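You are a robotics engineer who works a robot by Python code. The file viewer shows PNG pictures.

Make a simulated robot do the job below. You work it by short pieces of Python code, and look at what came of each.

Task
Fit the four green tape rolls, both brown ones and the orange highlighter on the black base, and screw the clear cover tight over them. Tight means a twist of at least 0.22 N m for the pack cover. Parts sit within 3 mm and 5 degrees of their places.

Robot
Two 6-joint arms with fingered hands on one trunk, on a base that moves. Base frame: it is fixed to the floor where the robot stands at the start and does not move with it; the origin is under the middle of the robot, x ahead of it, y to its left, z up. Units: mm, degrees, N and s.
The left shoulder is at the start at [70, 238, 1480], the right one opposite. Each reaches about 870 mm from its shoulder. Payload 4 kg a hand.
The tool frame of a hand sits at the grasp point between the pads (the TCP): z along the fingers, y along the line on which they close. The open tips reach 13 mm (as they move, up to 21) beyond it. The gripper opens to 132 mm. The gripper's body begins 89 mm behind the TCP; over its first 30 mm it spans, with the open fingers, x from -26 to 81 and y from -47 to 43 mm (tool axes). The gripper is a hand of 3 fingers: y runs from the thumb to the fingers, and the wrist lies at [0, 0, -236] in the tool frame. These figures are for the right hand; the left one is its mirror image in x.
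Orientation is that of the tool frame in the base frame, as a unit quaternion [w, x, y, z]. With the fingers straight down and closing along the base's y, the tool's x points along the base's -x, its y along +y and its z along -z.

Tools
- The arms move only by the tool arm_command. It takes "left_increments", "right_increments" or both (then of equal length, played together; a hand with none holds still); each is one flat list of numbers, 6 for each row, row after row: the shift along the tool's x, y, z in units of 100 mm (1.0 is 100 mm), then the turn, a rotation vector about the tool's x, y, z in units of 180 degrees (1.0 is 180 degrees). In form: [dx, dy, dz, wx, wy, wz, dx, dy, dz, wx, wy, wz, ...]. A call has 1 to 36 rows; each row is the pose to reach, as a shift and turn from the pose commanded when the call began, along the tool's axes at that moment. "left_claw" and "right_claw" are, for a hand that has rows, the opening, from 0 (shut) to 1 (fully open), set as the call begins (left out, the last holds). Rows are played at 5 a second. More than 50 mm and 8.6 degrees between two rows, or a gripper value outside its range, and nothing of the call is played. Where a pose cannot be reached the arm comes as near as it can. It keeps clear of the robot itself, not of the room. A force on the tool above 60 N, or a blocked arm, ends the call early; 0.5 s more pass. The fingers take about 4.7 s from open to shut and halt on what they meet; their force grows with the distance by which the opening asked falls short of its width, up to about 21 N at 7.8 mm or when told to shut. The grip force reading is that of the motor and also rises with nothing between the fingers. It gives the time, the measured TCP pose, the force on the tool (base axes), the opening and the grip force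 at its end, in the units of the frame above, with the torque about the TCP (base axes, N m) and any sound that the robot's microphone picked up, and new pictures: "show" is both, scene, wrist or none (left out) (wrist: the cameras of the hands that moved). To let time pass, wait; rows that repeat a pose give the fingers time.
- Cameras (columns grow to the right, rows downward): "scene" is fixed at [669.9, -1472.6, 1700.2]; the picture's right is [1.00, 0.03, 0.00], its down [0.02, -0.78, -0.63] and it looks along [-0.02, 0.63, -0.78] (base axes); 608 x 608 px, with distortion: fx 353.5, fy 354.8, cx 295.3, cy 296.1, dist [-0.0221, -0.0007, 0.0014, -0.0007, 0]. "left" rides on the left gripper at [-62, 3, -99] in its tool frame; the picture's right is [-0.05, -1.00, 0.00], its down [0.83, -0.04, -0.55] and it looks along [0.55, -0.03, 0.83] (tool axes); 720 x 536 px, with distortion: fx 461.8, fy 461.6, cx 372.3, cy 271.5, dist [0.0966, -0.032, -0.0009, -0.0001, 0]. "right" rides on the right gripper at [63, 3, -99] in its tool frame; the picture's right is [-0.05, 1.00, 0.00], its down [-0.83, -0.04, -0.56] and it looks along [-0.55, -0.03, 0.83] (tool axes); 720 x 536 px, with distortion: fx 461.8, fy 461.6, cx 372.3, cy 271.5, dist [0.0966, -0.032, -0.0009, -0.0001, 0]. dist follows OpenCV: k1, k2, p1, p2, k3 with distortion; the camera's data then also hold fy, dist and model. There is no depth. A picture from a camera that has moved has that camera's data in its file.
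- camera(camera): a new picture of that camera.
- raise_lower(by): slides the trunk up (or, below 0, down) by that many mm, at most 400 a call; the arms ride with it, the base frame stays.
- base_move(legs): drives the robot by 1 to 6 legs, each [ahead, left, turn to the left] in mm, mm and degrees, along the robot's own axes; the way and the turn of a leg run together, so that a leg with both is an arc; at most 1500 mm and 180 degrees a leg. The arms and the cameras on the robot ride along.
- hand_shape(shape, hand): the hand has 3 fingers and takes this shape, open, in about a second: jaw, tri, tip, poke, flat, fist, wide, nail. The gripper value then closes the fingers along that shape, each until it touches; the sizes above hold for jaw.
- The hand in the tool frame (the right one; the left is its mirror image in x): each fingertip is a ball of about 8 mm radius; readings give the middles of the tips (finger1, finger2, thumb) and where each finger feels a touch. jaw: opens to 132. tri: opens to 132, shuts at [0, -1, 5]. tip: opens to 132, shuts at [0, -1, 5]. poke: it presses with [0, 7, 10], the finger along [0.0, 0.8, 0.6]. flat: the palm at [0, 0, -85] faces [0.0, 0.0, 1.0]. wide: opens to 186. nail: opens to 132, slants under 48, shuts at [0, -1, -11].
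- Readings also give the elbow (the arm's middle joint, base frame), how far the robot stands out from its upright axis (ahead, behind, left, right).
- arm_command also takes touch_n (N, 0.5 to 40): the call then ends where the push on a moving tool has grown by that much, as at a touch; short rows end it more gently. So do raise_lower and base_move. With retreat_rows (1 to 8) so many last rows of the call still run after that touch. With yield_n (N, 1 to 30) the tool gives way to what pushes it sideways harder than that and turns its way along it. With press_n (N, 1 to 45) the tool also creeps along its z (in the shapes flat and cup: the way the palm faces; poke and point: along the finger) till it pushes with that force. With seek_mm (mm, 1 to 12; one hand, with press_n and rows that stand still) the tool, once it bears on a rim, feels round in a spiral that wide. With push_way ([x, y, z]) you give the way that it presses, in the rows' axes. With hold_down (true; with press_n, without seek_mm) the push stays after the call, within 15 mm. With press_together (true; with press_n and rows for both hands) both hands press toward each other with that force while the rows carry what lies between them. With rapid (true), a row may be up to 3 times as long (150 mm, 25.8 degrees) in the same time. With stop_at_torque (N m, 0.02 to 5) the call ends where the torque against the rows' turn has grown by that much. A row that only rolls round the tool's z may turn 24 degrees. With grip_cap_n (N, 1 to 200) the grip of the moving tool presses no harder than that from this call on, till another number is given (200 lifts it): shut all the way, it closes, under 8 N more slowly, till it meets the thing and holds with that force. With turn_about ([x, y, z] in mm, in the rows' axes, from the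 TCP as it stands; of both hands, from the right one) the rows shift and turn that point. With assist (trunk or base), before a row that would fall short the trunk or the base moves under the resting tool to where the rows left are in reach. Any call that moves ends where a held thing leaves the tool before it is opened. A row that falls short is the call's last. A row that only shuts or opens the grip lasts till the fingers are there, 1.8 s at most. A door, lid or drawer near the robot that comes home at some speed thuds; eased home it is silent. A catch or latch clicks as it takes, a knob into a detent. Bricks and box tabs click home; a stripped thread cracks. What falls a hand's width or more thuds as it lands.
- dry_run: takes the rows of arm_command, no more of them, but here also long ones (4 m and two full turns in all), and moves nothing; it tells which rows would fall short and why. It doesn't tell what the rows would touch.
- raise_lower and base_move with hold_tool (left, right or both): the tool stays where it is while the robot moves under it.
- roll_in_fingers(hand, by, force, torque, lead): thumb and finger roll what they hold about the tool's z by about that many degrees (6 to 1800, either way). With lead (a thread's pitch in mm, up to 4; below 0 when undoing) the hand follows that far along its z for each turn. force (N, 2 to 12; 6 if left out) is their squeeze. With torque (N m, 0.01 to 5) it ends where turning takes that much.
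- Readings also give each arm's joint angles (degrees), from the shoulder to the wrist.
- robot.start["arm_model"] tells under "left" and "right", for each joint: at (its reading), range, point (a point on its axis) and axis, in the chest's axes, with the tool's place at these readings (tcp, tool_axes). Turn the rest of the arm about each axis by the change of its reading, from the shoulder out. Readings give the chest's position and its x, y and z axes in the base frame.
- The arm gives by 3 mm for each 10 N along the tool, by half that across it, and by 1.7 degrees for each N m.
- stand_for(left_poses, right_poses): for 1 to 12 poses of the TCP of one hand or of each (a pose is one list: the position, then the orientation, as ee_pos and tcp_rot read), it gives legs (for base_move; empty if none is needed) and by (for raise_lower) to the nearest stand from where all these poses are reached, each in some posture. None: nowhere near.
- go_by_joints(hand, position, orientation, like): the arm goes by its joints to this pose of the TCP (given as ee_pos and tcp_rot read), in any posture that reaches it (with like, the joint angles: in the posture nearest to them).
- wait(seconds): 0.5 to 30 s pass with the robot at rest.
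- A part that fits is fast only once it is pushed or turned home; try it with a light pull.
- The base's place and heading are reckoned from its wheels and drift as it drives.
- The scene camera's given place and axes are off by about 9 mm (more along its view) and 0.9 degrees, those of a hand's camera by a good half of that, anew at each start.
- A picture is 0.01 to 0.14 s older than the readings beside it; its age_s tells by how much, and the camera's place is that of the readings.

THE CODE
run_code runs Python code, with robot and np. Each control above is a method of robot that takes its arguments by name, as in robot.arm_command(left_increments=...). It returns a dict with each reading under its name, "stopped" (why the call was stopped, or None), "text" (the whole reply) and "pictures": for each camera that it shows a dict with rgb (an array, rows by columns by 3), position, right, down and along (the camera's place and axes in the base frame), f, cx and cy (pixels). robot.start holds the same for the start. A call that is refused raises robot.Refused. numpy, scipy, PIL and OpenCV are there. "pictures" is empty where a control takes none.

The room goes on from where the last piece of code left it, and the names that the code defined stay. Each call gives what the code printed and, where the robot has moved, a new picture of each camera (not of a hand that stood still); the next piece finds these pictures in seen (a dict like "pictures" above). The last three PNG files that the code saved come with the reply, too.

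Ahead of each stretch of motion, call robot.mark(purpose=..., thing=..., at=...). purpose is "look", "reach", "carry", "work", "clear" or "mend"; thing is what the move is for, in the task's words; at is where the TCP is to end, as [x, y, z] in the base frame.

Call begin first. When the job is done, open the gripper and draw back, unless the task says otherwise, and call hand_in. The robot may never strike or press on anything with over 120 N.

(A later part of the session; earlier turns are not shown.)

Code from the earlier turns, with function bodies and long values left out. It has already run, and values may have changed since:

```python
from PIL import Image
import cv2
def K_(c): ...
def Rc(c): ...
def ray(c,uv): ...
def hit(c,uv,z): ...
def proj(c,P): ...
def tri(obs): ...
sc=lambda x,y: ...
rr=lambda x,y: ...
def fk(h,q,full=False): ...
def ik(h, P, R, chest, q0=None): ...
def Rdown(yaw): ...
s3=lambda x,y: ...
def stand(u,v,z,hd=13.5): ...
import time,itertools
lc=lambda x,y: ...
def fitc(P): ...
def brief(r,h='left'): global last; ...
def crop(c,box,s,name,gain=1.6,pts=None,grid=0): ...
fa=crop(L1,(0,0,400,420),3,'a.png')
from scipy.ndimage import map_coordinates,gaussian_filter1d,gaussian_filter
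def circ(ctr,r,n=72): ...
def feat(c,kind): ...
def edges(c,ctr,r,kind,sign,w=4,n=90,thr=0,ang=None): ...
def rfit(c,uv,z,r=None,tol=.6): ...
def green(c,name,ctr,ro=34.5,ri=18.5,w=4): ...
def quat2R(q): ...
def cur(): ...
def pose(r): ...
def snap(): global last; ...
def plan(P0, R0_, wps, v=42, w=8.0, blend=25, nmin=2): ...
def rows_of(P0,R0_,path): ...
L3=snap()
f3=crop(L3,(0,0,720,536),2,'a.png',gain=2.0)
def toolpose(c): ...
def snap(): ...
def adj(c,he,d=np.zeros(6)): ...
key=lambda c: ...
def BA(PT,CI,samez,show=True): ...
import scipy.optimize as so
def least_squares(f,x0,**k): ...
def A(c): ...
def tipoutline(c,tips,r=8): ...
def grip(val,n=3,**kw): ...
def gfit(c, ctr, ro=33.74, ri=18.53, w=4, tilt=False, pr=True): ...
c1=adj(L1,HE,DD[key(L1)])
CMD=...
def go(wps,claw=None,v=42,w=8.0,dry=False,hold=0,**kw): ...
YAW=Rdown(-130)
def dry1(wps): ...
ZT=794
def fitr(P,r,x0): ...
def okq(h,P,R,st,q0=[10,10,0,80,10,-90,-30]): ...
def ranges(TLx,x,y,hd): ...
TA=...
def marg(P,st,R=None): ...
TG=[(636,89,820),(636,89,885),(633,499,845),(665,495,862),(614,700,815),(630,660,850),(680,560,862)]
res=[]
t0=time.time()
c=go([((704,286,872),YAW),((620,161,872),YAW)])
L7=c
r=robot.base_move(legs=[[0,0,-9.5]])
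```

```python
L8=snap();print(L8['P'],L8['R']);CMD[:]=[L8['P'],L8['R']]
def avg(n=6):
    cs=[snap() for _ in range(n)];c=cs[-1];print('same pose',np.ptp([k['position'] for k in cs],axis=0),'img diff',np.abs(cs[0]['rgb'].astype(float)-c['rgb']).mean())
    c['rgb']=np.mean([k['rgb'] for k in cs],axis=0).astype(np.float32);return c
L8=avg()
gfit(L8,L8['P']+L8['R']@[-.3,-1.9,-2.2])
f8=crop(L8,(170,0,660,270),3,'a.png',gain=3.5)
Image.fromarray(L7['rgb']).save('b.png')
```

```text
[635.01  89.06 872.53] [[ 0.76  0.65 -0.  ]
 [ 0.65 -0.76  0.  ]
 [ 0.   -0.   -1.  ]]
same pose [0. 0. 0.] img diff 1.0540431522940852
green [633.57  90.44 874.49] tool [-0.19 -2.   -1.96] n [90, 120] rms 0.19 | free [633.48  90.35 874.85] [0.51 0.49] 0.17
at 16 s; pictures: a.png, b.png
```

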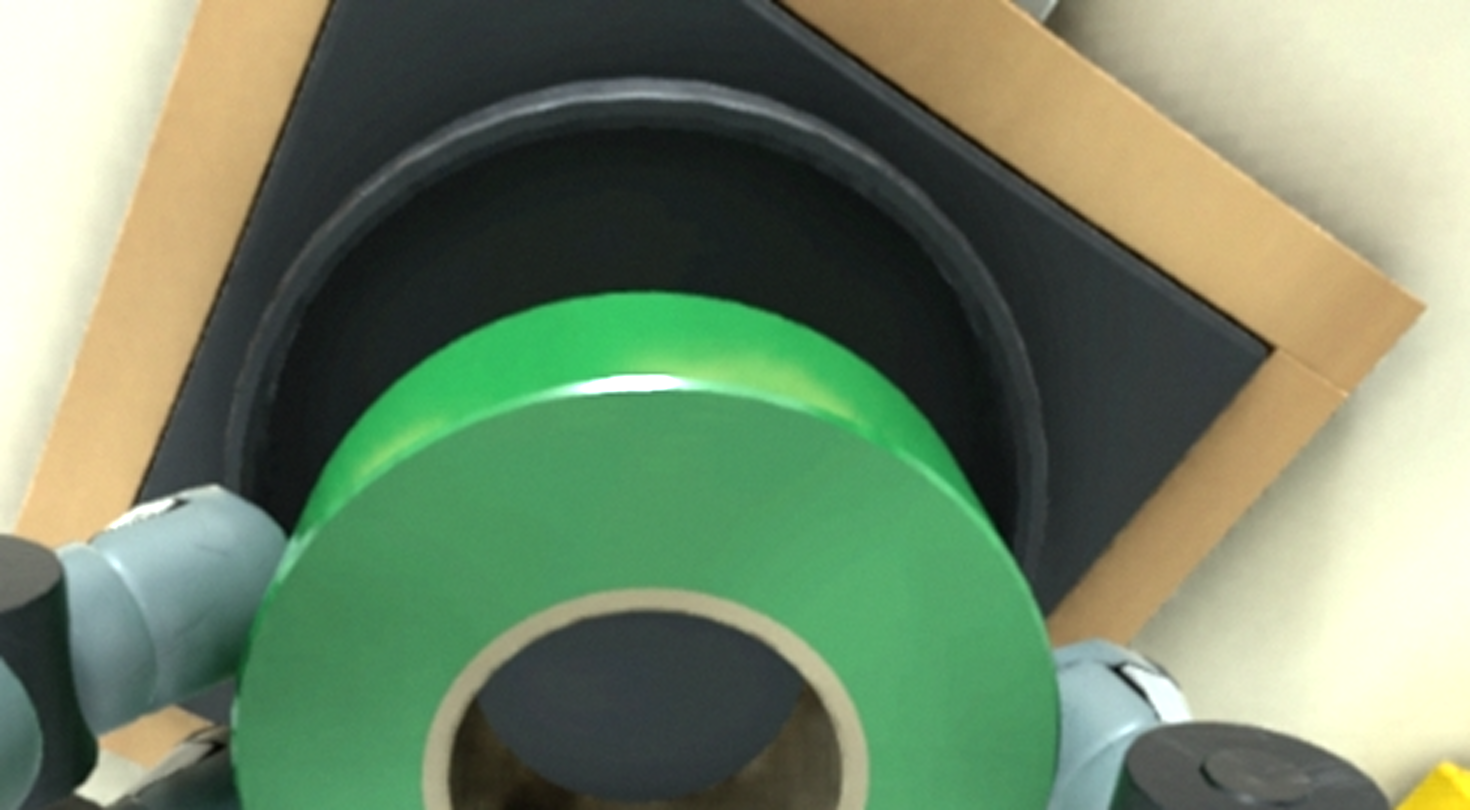

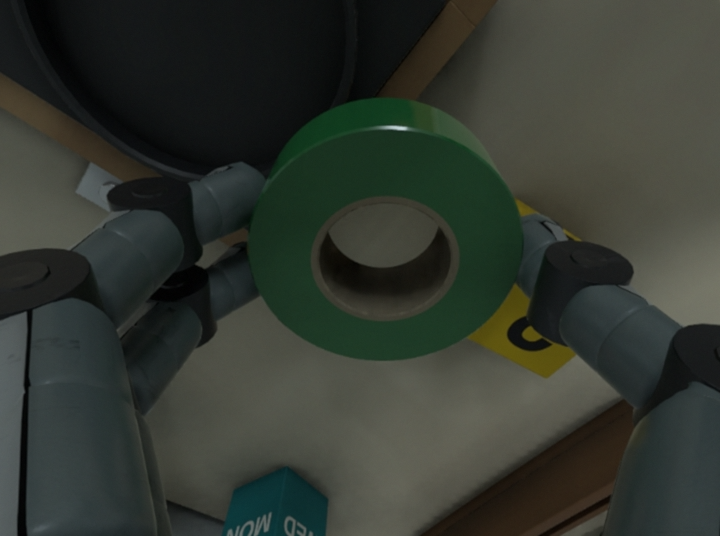

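```python
f7=crop(L7,(0,0,400,260),3,'a.png',gain=4.5)
c8=A(L8)
outer=[f8(*a) for a in [(228,450),(250,350),(310,243),(400,160),(510,100),(630,78),(760,95),(880,158),(975,260),(1032,380),(1048,480),(1040,560)]]
inner=[f8(*a) for a in [(244,450),(266,356),(322,256),(410,175),(515,121),(630,99),(753,114),(868,174),(960,272),(1015,385),(1032,480),(1026,555)]]
flo=[f8(*a) for a in [(275,450),(292,372),(346,275),(428,197),(525,147),(635,128),(748,141),(850,194),(935,285),(985,390)]]
for z in (806,809,812,815): print(z,fitc(hit(c8,outer,z)),fitc(hit(c8,inner,z)))
for z in (796,799,802): print(z,fitc(hit(c8,flo,z)))
for z in (800,803):
    print(hit(c8,[f8(1274,350),f8(775,0),f8(330,0),f8(135,500),f8(1050,620),f8(175,706),f8(1427,307)],z))
```

```text
806 (array([638.17,  96.02]), np.float64(51.0), np.float64(0.33)) (array([638.2 ,  95.97]), np.float64(49.1), np.float64(0.33))
809 (array([637.31,  95.08]), np.float64(50.1), np.float64(0.33)) (array([637.34,  95.04]), np.float64(48.2), np.float64(0.32))
812 (array([636.46,  94.15]), np.float64(49.1), np.float64(0.32)) (array([636.48,  94.1 ]), np.float64(47.3), np.float64(0.32))
815 (array([635.6 ,  93.22]), np.float64(48.2), np.float64(0.31)) (array([635.63,  93.17]), np.float64(46.4), np.float64(0.31))
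796 (array([639.52,  97.37]), np.float64(47.3), np.float64(0.18))
799 (array([638.69,  96.47]), np.float64(46.5), np.float64(0.18))
802 (array([637.86,  95.56]), np.float64(45.6), np.float64(0.18))
[[570.09 136.09 800.  ]
 [586.88  66.24 800.  ]
 [619.23  32.73 800.  ]
 [679.9   47.64 800.  ]
 [608.98 146.1  800.  ]
 [701.77  68.14 800.  ]
 [555.76 144.59 800.  ]]
[[570.45 134.49 803.  ]
 [586.95  65.86 803.  ]
 [618.73  32.93 803.  ]
 [678.34  47.59 803.  ]
 [608.67 144.32 803.  ]
 [699.84  67.72 803.  ]
 [556.38 142.84 803.  ]]
at 16 s; pictures: a.png
```

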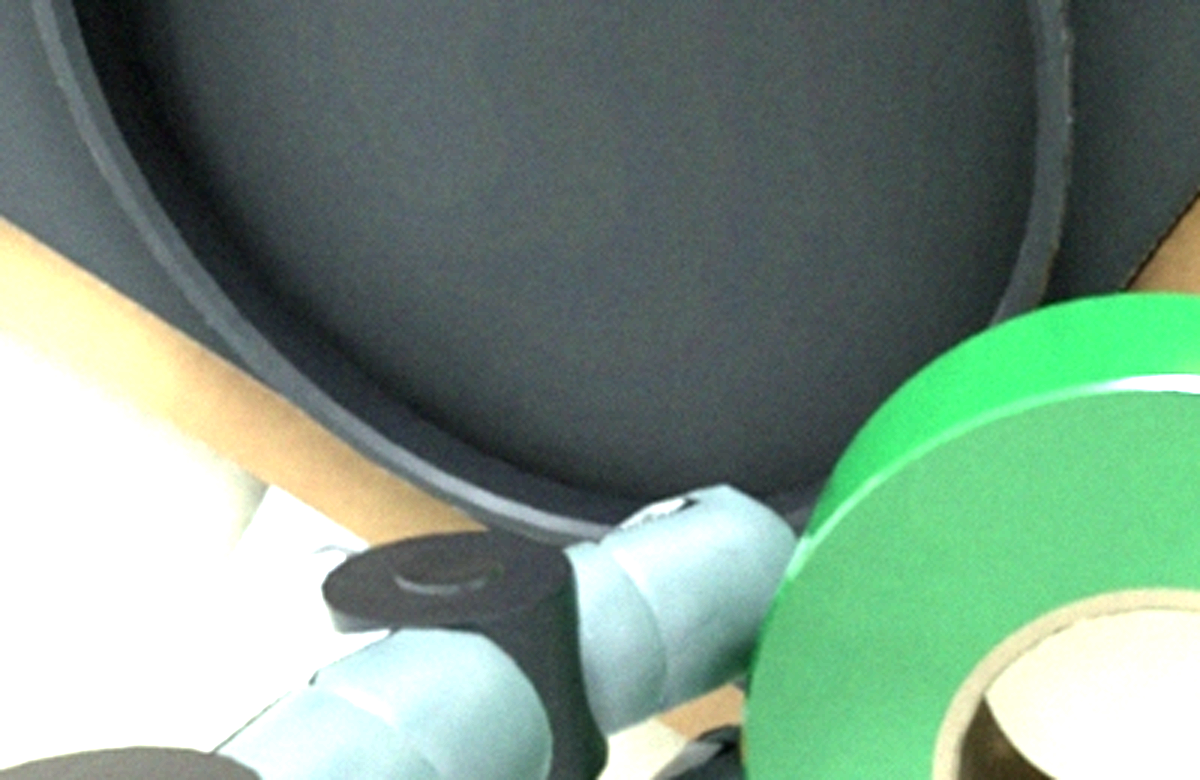

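```python
YAW=Rdown(-139)
go([((637.7,92.5,842),YAW)],v=25)
L9=avg(4);gfit(L9,L9['P']+L9['R']@[-.3,-1.9,-2.2])
f9=crop(L9,(170,0,660,300),3,'a.png',gain=4)
```

```text
t 17.3 stop None pos [638.1, 91.3, 841.9] rot [0.0, 0.938, 0.348, -0.003] F [-0.4, -1.0, -1.0] T [0.01, -0.01, 0.03] w 60.1 gf 12.6 
  tips [[-12.4, 36.5, 5.7], [11.6, 36.1, 5.1], [-0.7, -40.1, 4.3]] q [-3.6, -5.1, 0.0, 106.2, -5.1, -102.6, -30.2] chest [195.2, 30.7, 1358.7] [190.8, 27.9, -20.6]
  >> ['left_touch: [[-9.5, 31.1, 4.0], [10.1, 30.9, 4.7], [0.0, -35.4, 4.2]]']
  at [637.69  91.06 840.49] off [-0.01 -1.44 -1.51] [ 0.03  0.17 -0.35]
same pose [0. 0. 0.] img diff 0.8814616155334439
green [636.25  92.45 842.45] tool [-0.19 -1.99 -1.96] n [87, 120] rms 0.18 | free [636.16  92.35 842.85] [0.55 0.56] 0.16
at 17 s; pictures: scene, left, a.png
```

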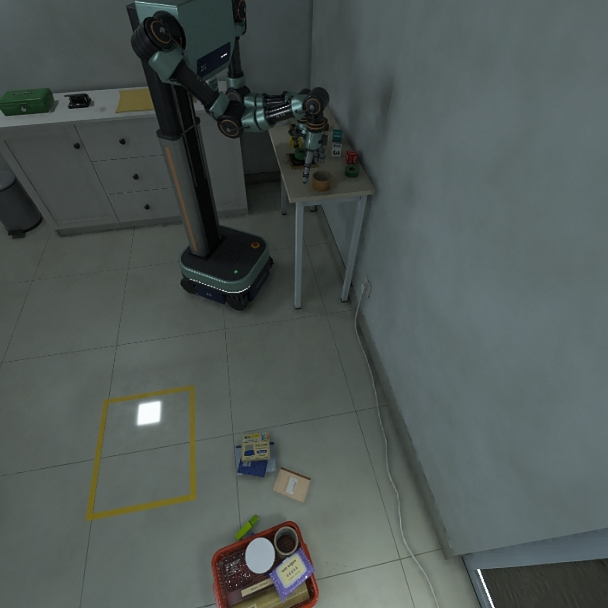

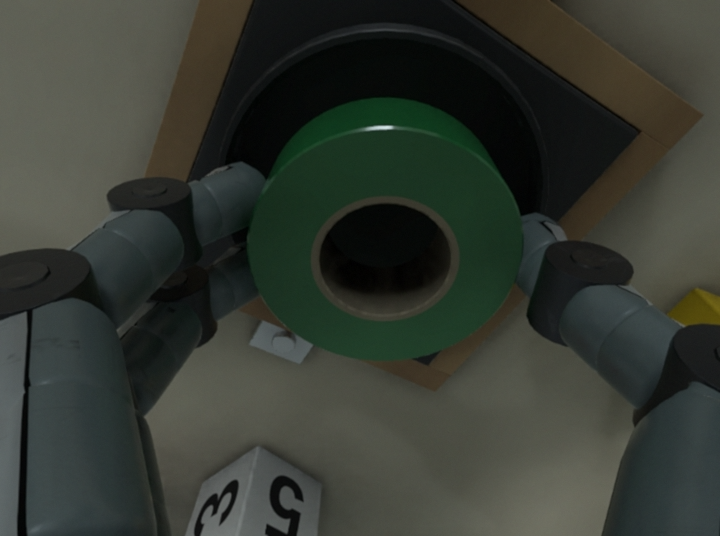

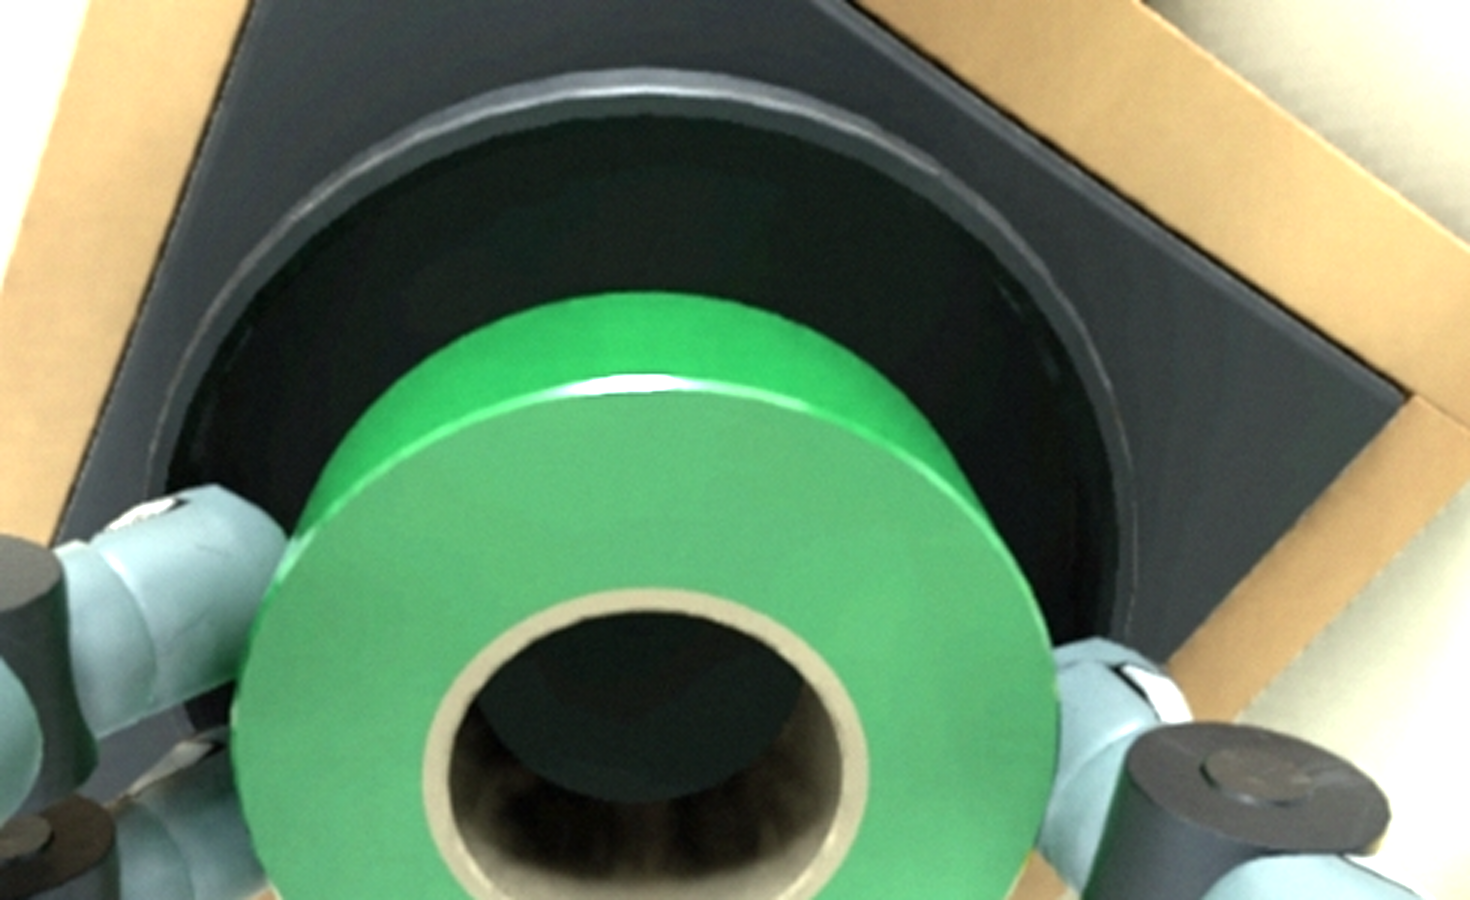

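```python
def sq_edges(cc,ctr,th,a,w=3,n=40,thr=2.0):
    F=gaussian_filter(feat(cc,'o'),.6);out=[];im=cc['rgb'].astype(float)
    for k in range(4):
        t=np.radians(th+90*k);nr=np.array([np.cos(t),np.sin(t),0]);tg=np.array([-nr[1],nr[0],0])
        for s in np.linspace(-a/2+3,a/2-3,n):
            P=np.array(ctr)+tg*s+nr*(a/2+np.linspace(-w,w,61))[:,None]
            if ((P-cc['position'])@cc['along']).min()<30: continue
            uv=proj(cc,P)
            if uv.min()<2 or uv[:,0].max()>717 or uv[:,1].max()>533: continue
            step=np.linalg.norm(uv[-1]-uv[0])/60
            g=gaussian_filter1d(map_coordinates(F,[uv[:,1],uv[:,0]],order=1),.6/step,order=1,mode='nearest')/step;i=g.argmax()
            c0=im[int(uv[0,1]),int(uv[0,0])];c1_=im[int(uv[-1,1]),int(uv[-1,0])]
            if 3<i<57 and g[i]>thr and c1_[0]>1.12*c1_[1] and c0[0]<.55*c1_[0] and c0[1]<1.4*c0[0]+3: out.append((k,*uv[i]))
    return np.array(out)
FR=dict(a=111.,th=13.7,ctr=np.array([637.,94.5,801.5]))
def ffit(c,ctr=None,th=None,z=None,w=4,pr=True):
    cc=A(c);x=np.r_[FR['ctr'] if ctr is None else ctr,FR['th'] if th is None else th,FR['a']]
    for it in range(2):
        E=sq_edges(cc,x[:3],x[3],x[4],w=w if it==0 else 2)
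        def f(y):
            P=hit(cc,E[:,1:],y[2])-y[:3];t=np.radians(y[3]+90*E[:,0])
            return np.r_[P[:,0]*np.cos(t)+P[:,1]*np.sin(t)-y[4]/2,(y[4]-FR['a'])*100 if z is None else (y[2]-z)*100]
        s=so.least_squares(f,x,loss='cauchy',f_scale=1. if it==0 else .2) if it else so.least_squares(f,x,loss='huber',f_scale=.5);x=s.x
    if pr: print('frame',x,'n',np.bincount(E[:,0].astype(int),minlength=4),'rms',round(s.fun.std(),2))
    return x
for z in (798,801,804):
    for c in (L8,L9): ffit(c,z=z)
c9=A(L9)
inner9=[f9(*a) for a in [(168,470),(205,355),(290,240),(400,158),(520,110),(645,94),(780,114),(900,165),(1010,258),(1080,380),(1117,510),(1115,625),(188,712)]]
for z in (806,809,812,815): print(z,fitc(hit(c8,inner,z)),fitc(hit(c9,inner9,z)))
c7=A(L7)
top7=[f7(*a) for a in [(60,10),(100,120),(160,230),(250,335),(370,425),(480,485),(590,520),(1035,20),(1038,120),(1025,240),(995,315)]]
fl7=[f7(*a) for a in [(135,10),(175,130),(240,240),(330,345),(450,435),(560,482),(650,497)]]
for z in (806,809,812,815): print('L7',z,fitc(hit(c7,top7,z)),z-10,fitc(hit(c7,fl7,z-10)))
```

```text
frame [638.06  95.53 798.    13.74 113.46] n [ 3 14 24 22] rms 0.1
frame [638.07  94.16 798.    13.66 113.74] n [ 1 14 23 19] rms 0.07
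frame [637.25  94.65 801.    13.73 111.51] n [ 3 14 24 22] rms 0.09
frame [637.12  93.15 801.    13.65 111.33] n [ 1 14 23 19] rms 0.07
frame [636.43  93.77 804.    13.74 109.55] n [ 3 14 24 22] rms 0.08
frame [636.18  92.15 804.    13.65 108.93] n [ 1 14 23 19] rms 0.07
806 (array([638.2 ,  95.97]), np.float64(49.1), np.float64(0.33)) (array([638.63,  94.91]), np.float64(49.8), np.float64(0.29))
809 (array([637.34,  95.04]), np.float64(48.2), np.float64(0.32)) (array([637.61,  93.83]), np.float64(48.7), np.float64(0.28))
812 (array([636.48,  94.1 ]), np.float64(47.3), np.float64(0.32)) (array([636.6 ,  92.75]), np.float64(47.6), np.float64(0.28))
815 (array([635.63,  93.17]), np.float64(46.4), np.float64(0.31)) (array([635.59,  91.66]), np.float64(46.5), np.float64(0.27))
L7 806 (array([639.87,  90.57]), np.float64(49.0), np.float64(0.32)) 796 (array([642.99,  92.3 ]), np.float64(46.0), np.float64(0.08))
L7 809 (array([638.85,  90.91]), np.float64(48.1), np.float64(0.31)) 799 (array([641.98,  92.58]), np.float64(45.2), np.float64(0.08))
L7 812 (array([637.83,  91.24]), np.float64(47.2), np.float64(0.31)) 802 (array([640.96,  92.87]), np.float64(44.5), np.float64(0.07))
L7 815 (array([636.81,  91.58]), np.float64(46.3), np.float64(0.3)) 805 (array([639.95,  93.16]), np.float64(43.7), np.float64(0.07))
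at 17 s; pictures: none, as the robot has not moved
```

```python
P0=CMD[0].copy();Rh=CMD[1].copy()
go([(P0+[.75,.65,-8],Rh),(P0+[.75,.65,-22],Rh)],v=3,touch_n=2.5)
L10=avg(3);g=gfit(L10,L10['P']+L10['R']@[-.3,-1.9,-2.2]);x=ffit(L10);print('roll-centre',g-x[:3])
```

```text
t 19.1 stop stopped in row 6 (left hand): the force on the tool changed by as much as was asked; the commanded pose now lies on the row's line, as far along as the tool got pos [638.9, 93.4, 833.5] rot [0.001, 0.938, 0.348, -0.001] F [-0.5, 0.4, -1.0] T [-0.03, 0.0, 0.0] w 60.3 gf 12.0 
  tips [[-12.4, 36.5, 5.7], [11.6, 36.1, 5.1], [-0.7, -40.1, 4.3]] q [-3.5, -4.9, 0.0, 104.6, -4.9, -101.0, -30.0] chest [195.1, 30.8, 1358.7] [190.8, 27.9, -20.6]
  >> ["stopped in row 6 (left hand): the force on the tool changed by as much as was asked; the commanded pose now lies on the row's line, as far along as the tool got", 'left_touch: [[-9.7, 31.3, 4.5], [10.6, 32.1, 4.7], [0.4, -36.8, 3.6]]']
  at [639.74  91.62 832.13] off [ 1.29 -1.02 12.66] [ 0.1   0.01 -0.19]
same pose [0. 0. 0.] img diff 0.9114514234383637
green [638.2   92.98 834.35] tool [-0.29 -2.04 -2.22] n [87, 120] rms 0.15 | free [638.15  92.94 834.54] [0.2  0.31] 0.14
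frame [637.9   93.95 802.19  13.77 111.  ] n [ 8 20 23 18] rms 0.21
roll-centre [ 0.29 -0.97 32.16]
at 19 s; pictures: scene, left
```

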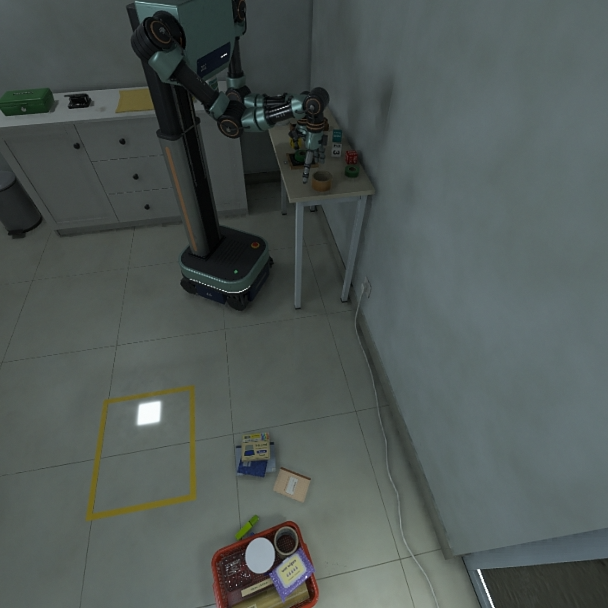

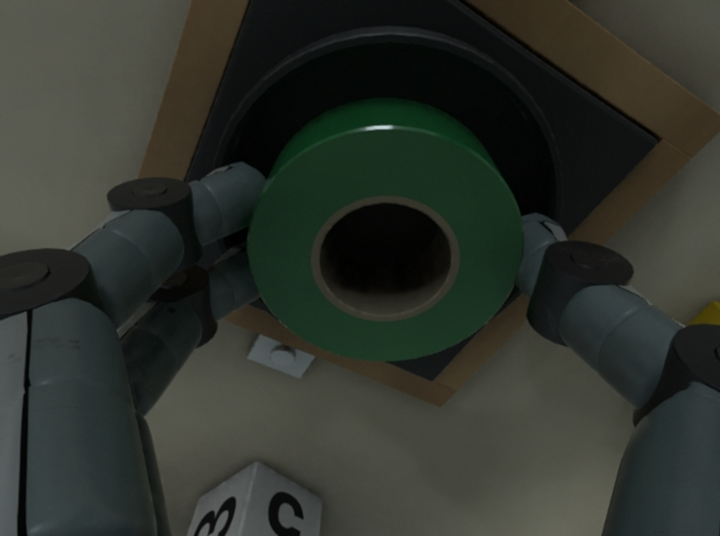

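```python
P0=(L10['P']+np.array(last['left_ee_pos']))/2;CMD[0]=P0.copy();Rh=CMD[1].copy()
go([(P0+[-.1,.5,-1],Rh),(P0+[-.1,.5,-10],Rh)],v=1.2,touch_n=4)
L11=avg(3);g=gfit(L11,L11['P']+L11['R']@[-.3,-1.9,-2.2]);x=ffit(L11);print('roll-centre',g-x[:3])
for z in (803,806,809): ffit(L11,z=z)
```

```text
t 20.7 stop stopped in row 5 (left hand): the force on the tool changed by as much as was asked; the commanded pose now lies on the row's line, as far along as the tool got pos [638.5, 92.5, 832.3] rot [0.001, 0.938, 0.348, -0.002] F [0.1, -0.9, 0.2] T [-0.01, 0.0, 0.02] w 60.4 gf 12.1 
  tips [[-12.4, 36.5, 5.7], [11.6, 36.1, 5.1], [-0.7, -40.1, 4.3]] q [-3.7, -4.9, 0.0, 104.9, -4.9, -101.0, -30.1] chest [195.0, 30.7, 1358.7] [190.8, 27.9, -20.6]
  >> ["stopped in row 5 (left hand): the force on the tool changed by as much as was asked; the commanded pose now lies on the row's line, as far along as the tool got", 'left_touch: [[-10.3, 30.7, 5.0], [10.9, 32.4, 4.3], [0.3, -36.1, 4.2]]']
  at [637.76  92.09 831.99] off [-1.46 -0.92  9.17] [-0.07  0.11 -0.01]
same pose [0. 0. 0.] img diff 2.79621251381979
green [636.24  93.39 834.24] tool [-0.31 -1.99 -2.24] n [83, 120] rms 0.16 | free [636.16  93.32 834.53] [0.34 0.44] 0.15
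frame [636.89  94.03 802.83  13.76 111.  ] n [ 8 21 23 19] rms 0.25
roll-centre [-0.66 -0.64 31.41]
frame [636.83  93.97 803.    13.76 110.85] n [ 8 21 23 19] rms 0.25
frame [635.82  92.88 806.    13.76 108.26] n [ 8 21 23 19] rms 0.25
frame [634.81  91.8  809.    13.74 105.67] n [ 8 21 23 19] rms 0.24
at 21 s; pictures: scene
```

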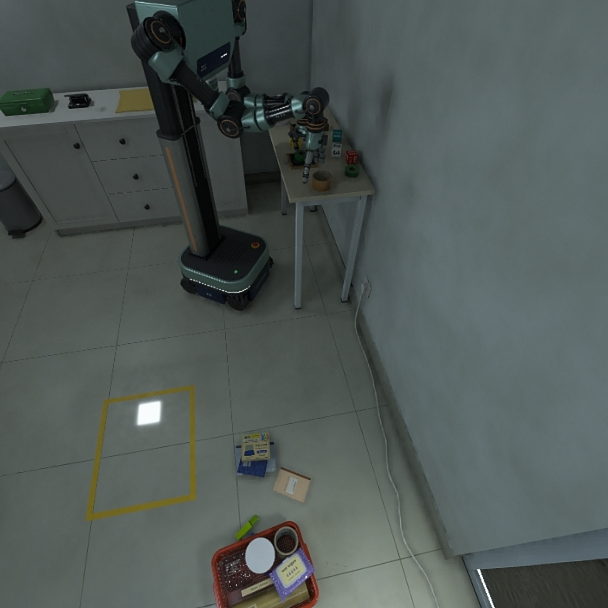

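```python
FR['a']=107.6;FR['ctr']=np.array([635.7,92.7,806.3])
def polar(c,ctr,r0=36,r1=56,a0=0,a1=360,gain=5):
    cc=A(c);a=np.radians(np.arange(a0,a1,.25));r=np.arange(r0,r1,.1)
    P=np.array(ctr)+np.stack([np.outer(r,np.cos(a)),np.outer(r,np.sin(a)),0*np.outer(r,a)],-1)
    uv=proj(cc,P.reshape(-1,3)).reshape(len(r),len(a),2).astype(np.float32)
    im=np.clip(cv2.remap(c['rgb'].astype(np.float32),uv[...,0],uv[...,1],cv2.INTER_CUBIC)*gain,0,255).astype(np.uint8)
    for rr_ in range(r0,r1,2):
        y=int((rr_-r0)*10);im[y,::12]=(255,0,0);cv2.putText(im,str(rr_),(0,y+4),0,.35,(255,255,0))
    return im
ims=[]
for c in (L8,L9,L11):
    x=ffit(c);ims.append(polar(c,x[:3]+[0,0,9.7]))
x=ffit(L7,ctr=[637,91,806]);ims.append(polar(L7,x[:3]+[0,0,9.7]));ims.append(polar(L7,x[:3]))
Image.fromarray(np.vstack(ims)).save('a.png')
crop(L11,(150,130,330,330),6,'b.png',gain=5);crop(L11,(470,150,650,350),6,'c.png',gain=5)
```

```text
frame [635.63  92.91 807.01  13.78 107.6 ] n [ 2 14 24 22] rms 0.06
frame [635.67  91.6  805.67  13.66 107.6 ] n [ 1 14 23 19] rms 0.06
frame [635.55  92.61 806.74  13.74 107.6 ] n [ 8 21 23 19] rms 0.24
Traceback (most recent call last):
  File "code31", line 14, in <module>
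    x=ffit(L7,ctr=[637,91,806]);ims.append(polar(L7,x[:3]+[0,0,9.7]));ims.append(polar(L7,x[:3]))
  File "code28", line 24, in ffit
    s=so.least_squares(f,x,loss='cauchy',f_scale=1. if it==0 else .2) if it else so.least_squares(f,x,loss='huber',f_scale=.5);x=s.x
      ~~~~~~~~~~~~~~~~^^^^^^^^^^^^^^^^^^^^^^^^^^^^^^^^^^^^^^^^^^^^^^^
  File "code28", line 22, in f
    P=hit(cc,E[:,1:],y[2])-y[:3];t=np.radians(y[3]+90*E[:,0])
             ~^^^^^^
IndexError: too many indices for array: array is 1-dimensional, but 2 were indexed
at 21 s; pictures: none, as the robot has not moved
```

```python
ims.append(polar(L7,[636.5,91.7,816]));ims.append(polar(L7,[636.5,91.7,810]));ims.append(polar(L7,[636.5,91.7,805]))
Image.fromarray(np.vstack(ims)).save('a.png')
crop(L11,(150,130,330,330),6,'b.png',gain=4);crop(L11,(470,150,650,350),6,'c.png',gain=4)
```

```text
at 21 s; pictures: a.png, b.png, c.png
```

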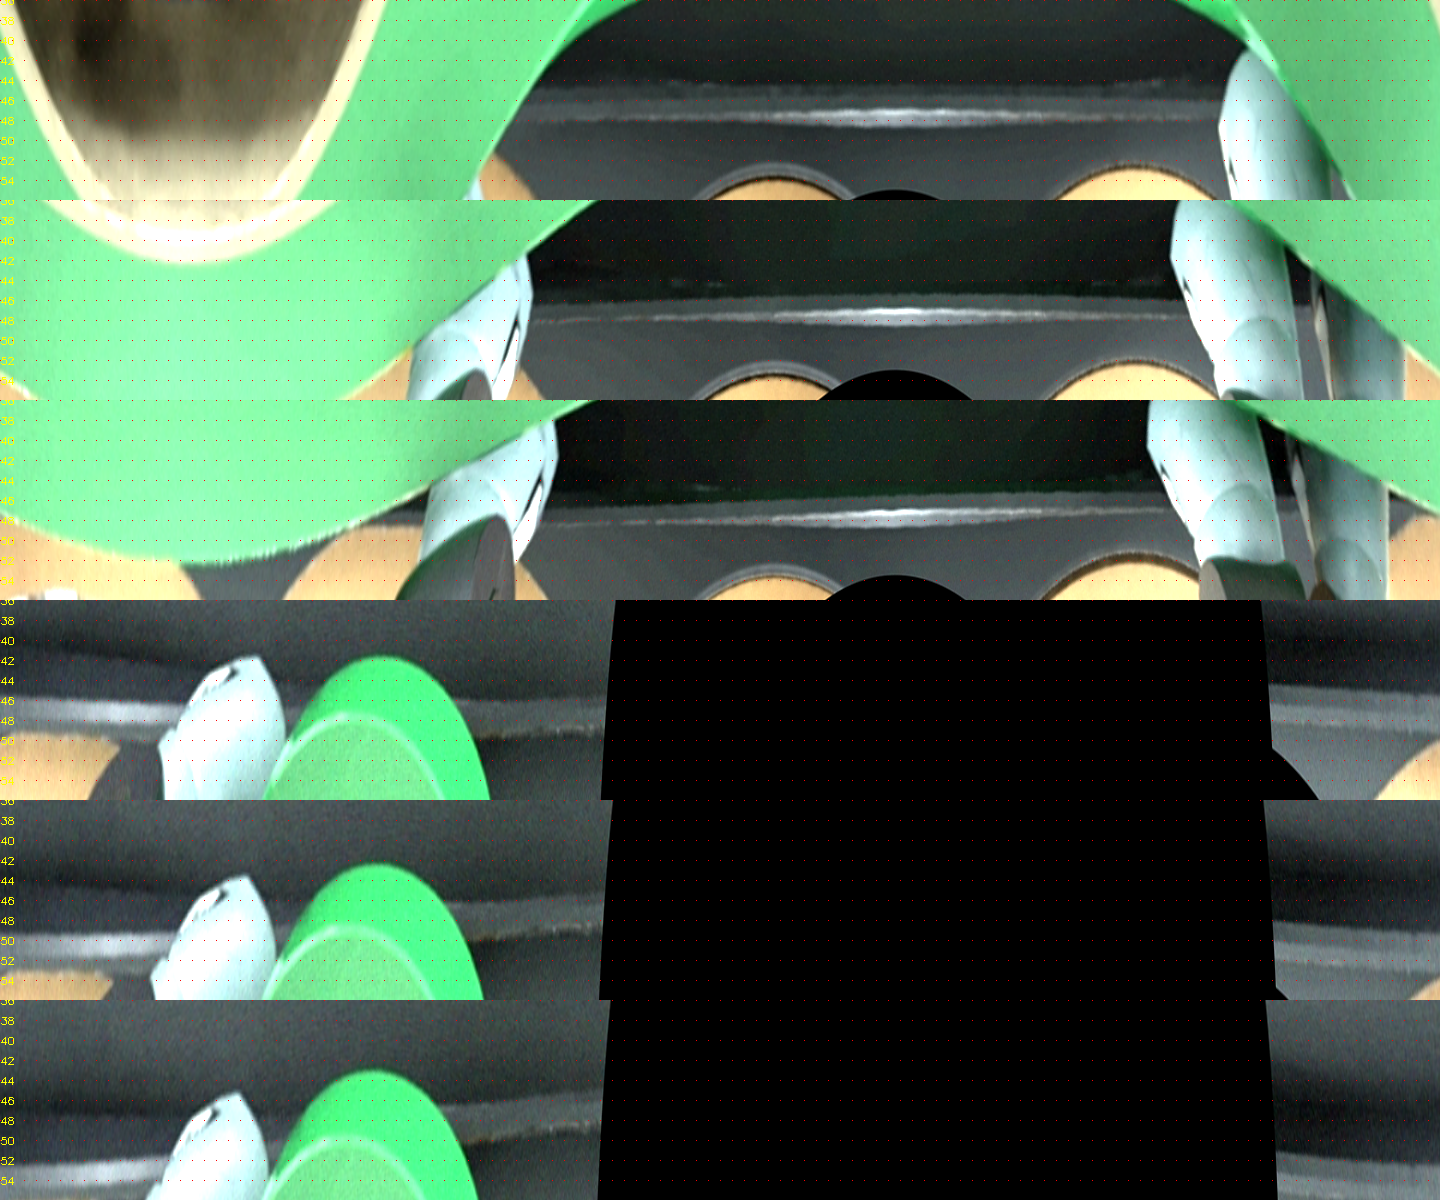

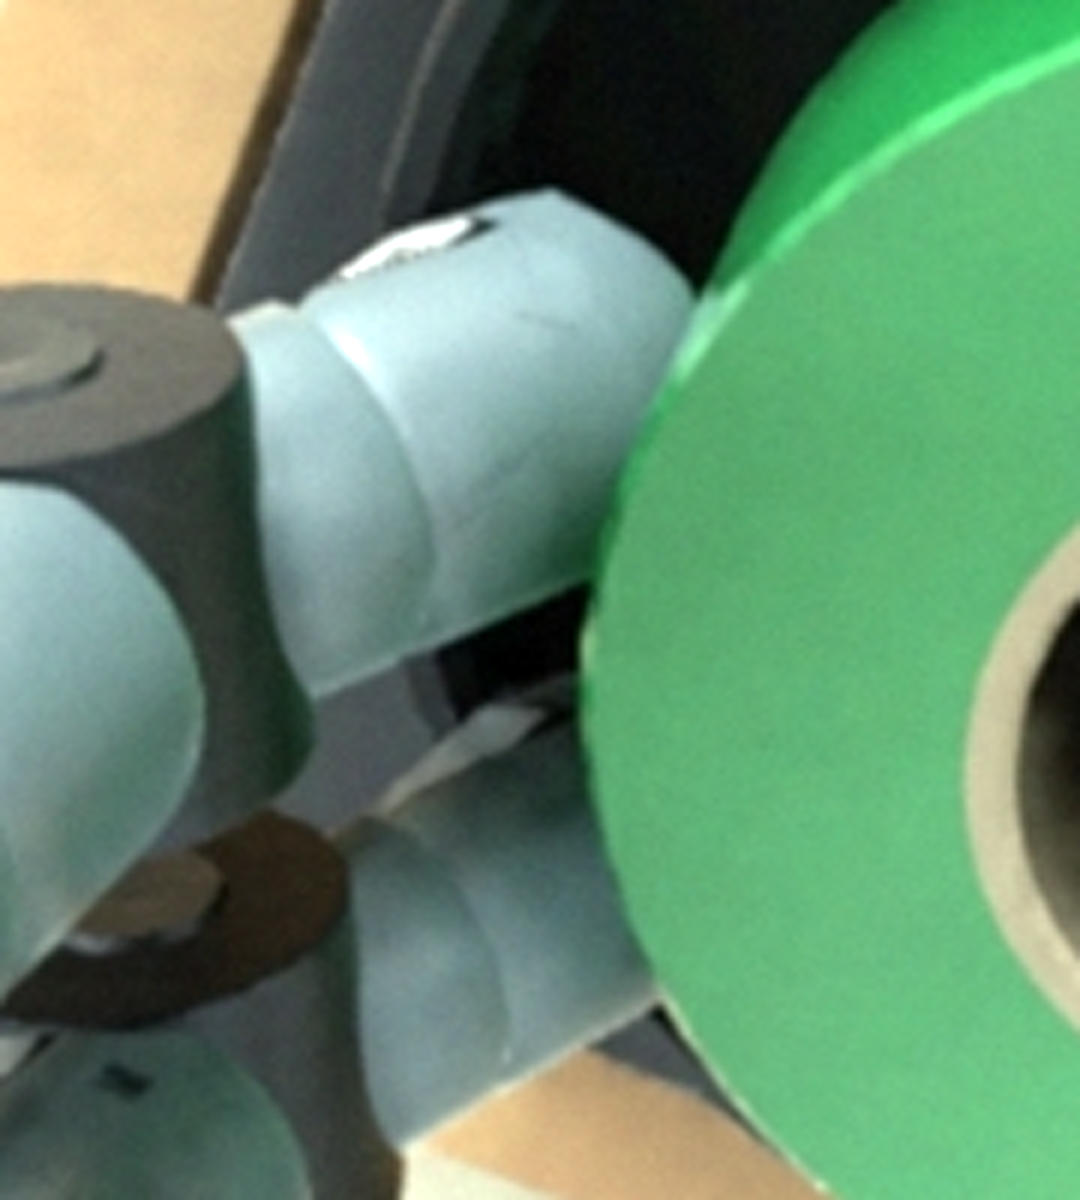

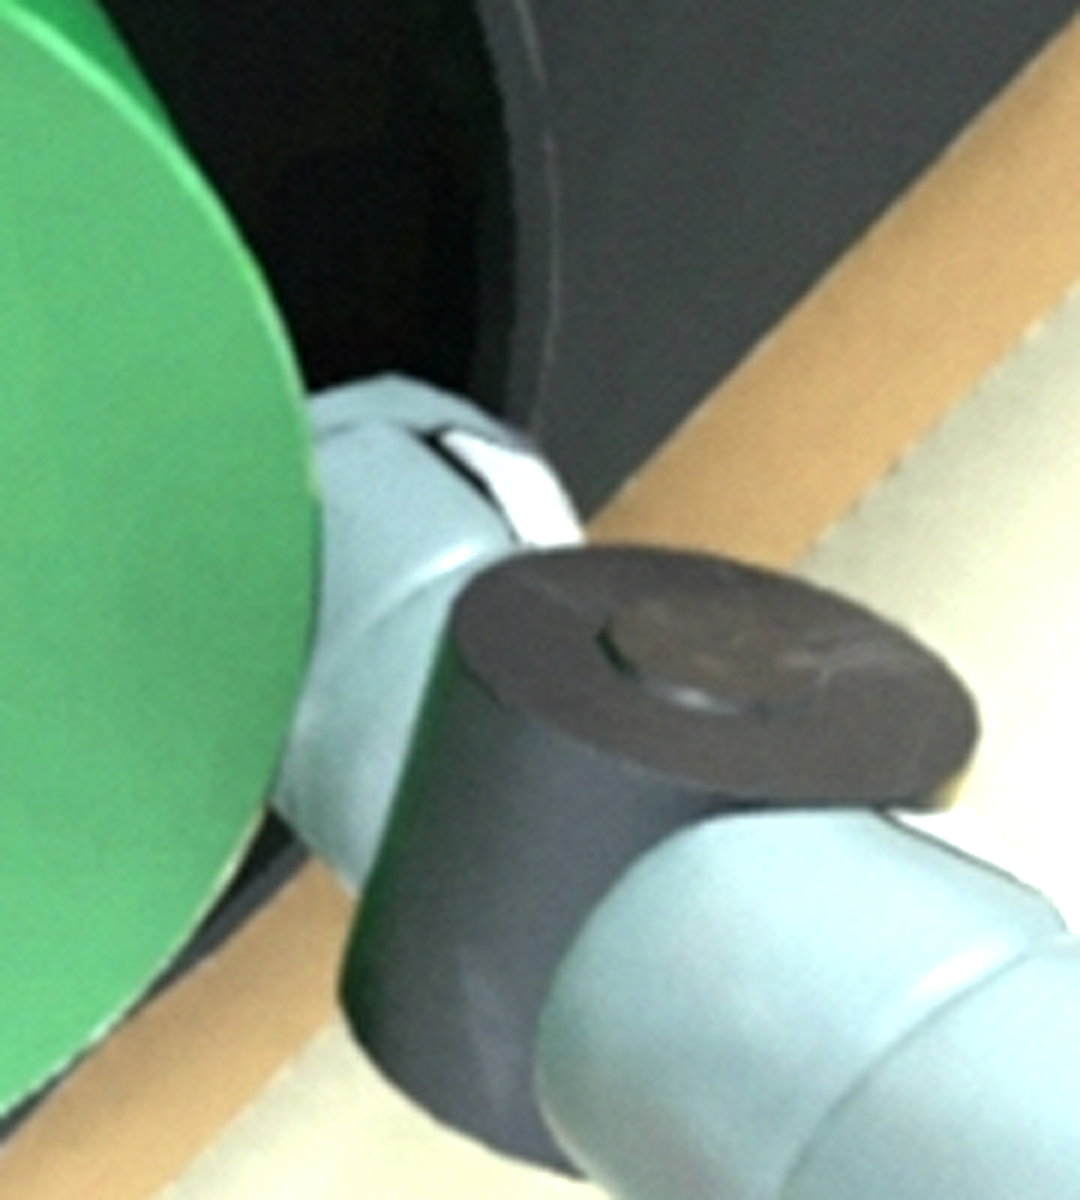

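```python
def ringfit(c,ctr,r=45.8,fixr=True,w=1.6,pr=True):
    cc=A(c);ctr=np.array(ctr,float);yaw=np.degrees(np.arctan2(*(cc['position']-ctr)[1::-1]))
    for it in range(2):
        e=edges(cc,ctr,r,'l',1,w=w if it==0 else .9,thr=.8,ang=yaw+np.arange(-75,76,2.))
        (xy,rr_,sd),e=rfit(cc,e,ctr[2],r,.25)
        ctr[:2]=fitr(hit(cc,e,ctr[2]),r,xy) if fixr else xy
    if pr: print('ring',ctr,'free',xy,rr_,sd,len(e))
    return ctr
for c in (L8,L9,L10,L11):
    x=ffit(c,pr=False);k=ringfit(c,x[:3]+[0,0,9.7]);g=gfit(c,c['P']+c['R']@[-.3,-1.9,-2.2],pr=False);print('  ring-frame',k-x[:3],'roll-ring',g-k,'roll-frame',g-x[:3])
```

```text
ring [634.52  92.07 816.71] free [636.19  93.48] 47.7 0.07 53
  ring-frame [-1.12 -0.83  9.7 ] roll-ring [-0.95 -1.63 57.78] roll-frame [-2.07 -2.46 67.48]
ring [634.43  90.98 815.37] free [636.33  92.41] 47.9 0.06 49
  ring-frame [-1.23 -0.62  9.7 ] roll-ring [ 1.82  1.47 27.09] roll-frame [ 0.59  0.85 36.79]
ring [637.05  92.86 815.86] free [637.57  93.35] 46.4 0.04 71
  ring-frame [0.44 0.35 9.7 ] roll-ring [ 1.14  0.11 18.5 ] roll-frame [ 1.58  0.46 28.2 ]
ring [634.43  91.73 816.44] free [635.53  93.63] 47.7 0.08 55
  ring-frame [-1.12 -0.89  9.7 ] roll-ring [ 1.81  1.66 17.8 ] roll-frame [ 0.69  0.78 27.5 ]
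at 21 s; pictures: none, as the robot has not moved
```

```python
robot.mark(purpose='clear',thing='green tape roll',at=[638,93,880])
CMD[0]=(L10['P']+L11['P']+np.array(last['left_ee_pos']))/3
r=grip(0.66,n=1)
go([(CMD[0]+[0,0,48],CMD[1])],v=25)
L12=avg(3);g=gfit(L12,[636.5,93.2,834]);x=ffit(L12);print(g-x[:3])
Image.fromarray(polar(L12,[g[0],g[1],x[2]+9.7],gain=4)).save('a.png')
```

```text
t 23.1 stop None pos [638.8, 93.5, 834.8] rot [0.002, 0.937, 0.349, 0.0] F [-0.2, -0.7, 4.2] T [0.02, -0.02, -0.01] w 81.3 gf 2.0 
  tips [[-11.8, 47.6, 5.1], [11.8, 47.9, 4.8], [0.7, -49.9, 4.0]] q [-3.6, -4.5, 0.0, 104.9, -4.3, -101.1, -29.7] chest [195.6, 29.4, 1360.1] [190.8, 27.9, -20.6]
['left_touch: [[-11.1, 46.3, 11.9], [11.2, 45.2, 10.4], [0.3, -49.1, 11.2]]']
t 24.4 stop None pos [639.1, 95.1, 879.8] rot [0.001, 0.937, 0.349, -0.001] F [-1.1, -0.3, -0.7] T [0.01, -0.02, -0.01] w 85.3 gf 0.1 
  tips [[-11.8, 50.7, 5.0], [11.8, 51.6, 4.7], [0.2, -52.8, 3.3]] q [-2.4, -5.1, 0.0, 112.0, -5.2, -109.5, -30.5] chest [194.1, 29.7, 1360.9] [190.8, 27.9, -20.6]
  at [638.21  94.32 879.23] off [-0.45  2.25 -0.9 ] [-0.11 -0.04  0.28]
same pose [0. 0. 0.] img diff 2.8970917979546713
green [637.51  92.19 831.52] tool [-1.8   1.18 47.72] n [90, 120] rms 0.13 | free [637.46  92.15 831.83] [0.4 0.5] 0.12
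frame [635.46  92.61 807.41  13.76 107.6 ] n [38 40 19 23] rms 0.14
[ 2.04 -0.42 24.11]
at 24 s; pictures: scene, left, a.png
```

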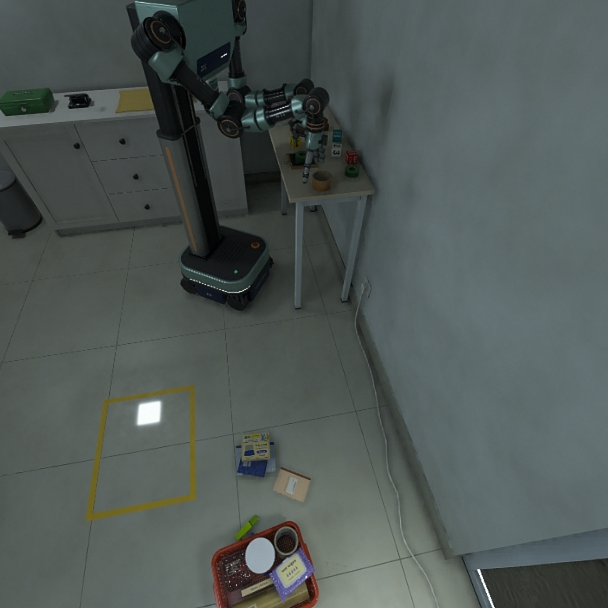

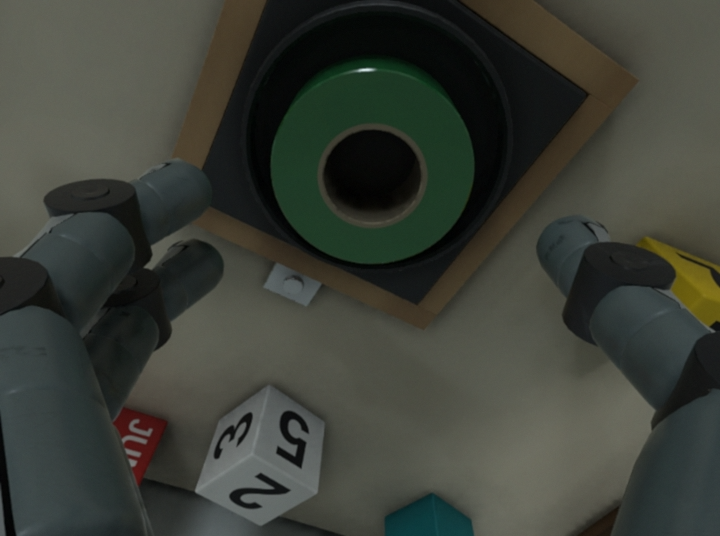

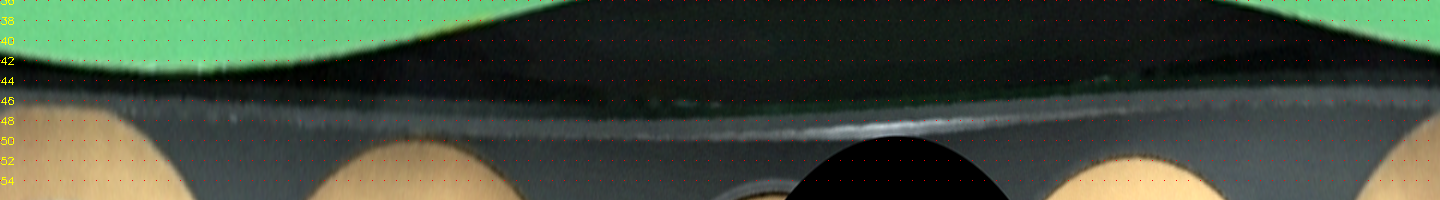

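```python
f12=crop(L12,(180,0,650,340),3,'a.png',gain=4.5)
cc=A(L12)
for dz in (9,11,13):
    ctr=x[:3]+[0,0,dz]-np.array([.75,.65,0])*(dz-9.7)*.37;r0=46-(dz-9.7)*.28
    e=edges(cc,ctr,r0-.4,'l',1,w=1.2,thr=.6,n=180);(xy,rr_,sd),e=rfit(cc,e,ctr[2],None,.2)
    print(dz,xy,rr_,sd,len(e),'roll-ring',g[:2]-xy,'ring-frame',xy-x[:2])
crop(L12,(180,0,650,340),3,'a.png',gain=4.5,pts=e)
```

```text
9 [636.07  93.01] 46.3 0.08 157 roll-ring [ 1.44 -0.82] ring-frame [0.61 0.4 ]
11 [635.54  92.5 ] 45.8 0.08 161 roll-ring [ 1.96 -0.31] ring-frame [ 0.08 -0.11]
13 [635.02  91.99] 45.2 0.08 166 roll-ring [2.49 0.2 ] ring-frame [-0.45 -0.62]
at 24 s; pictures: a.png
```

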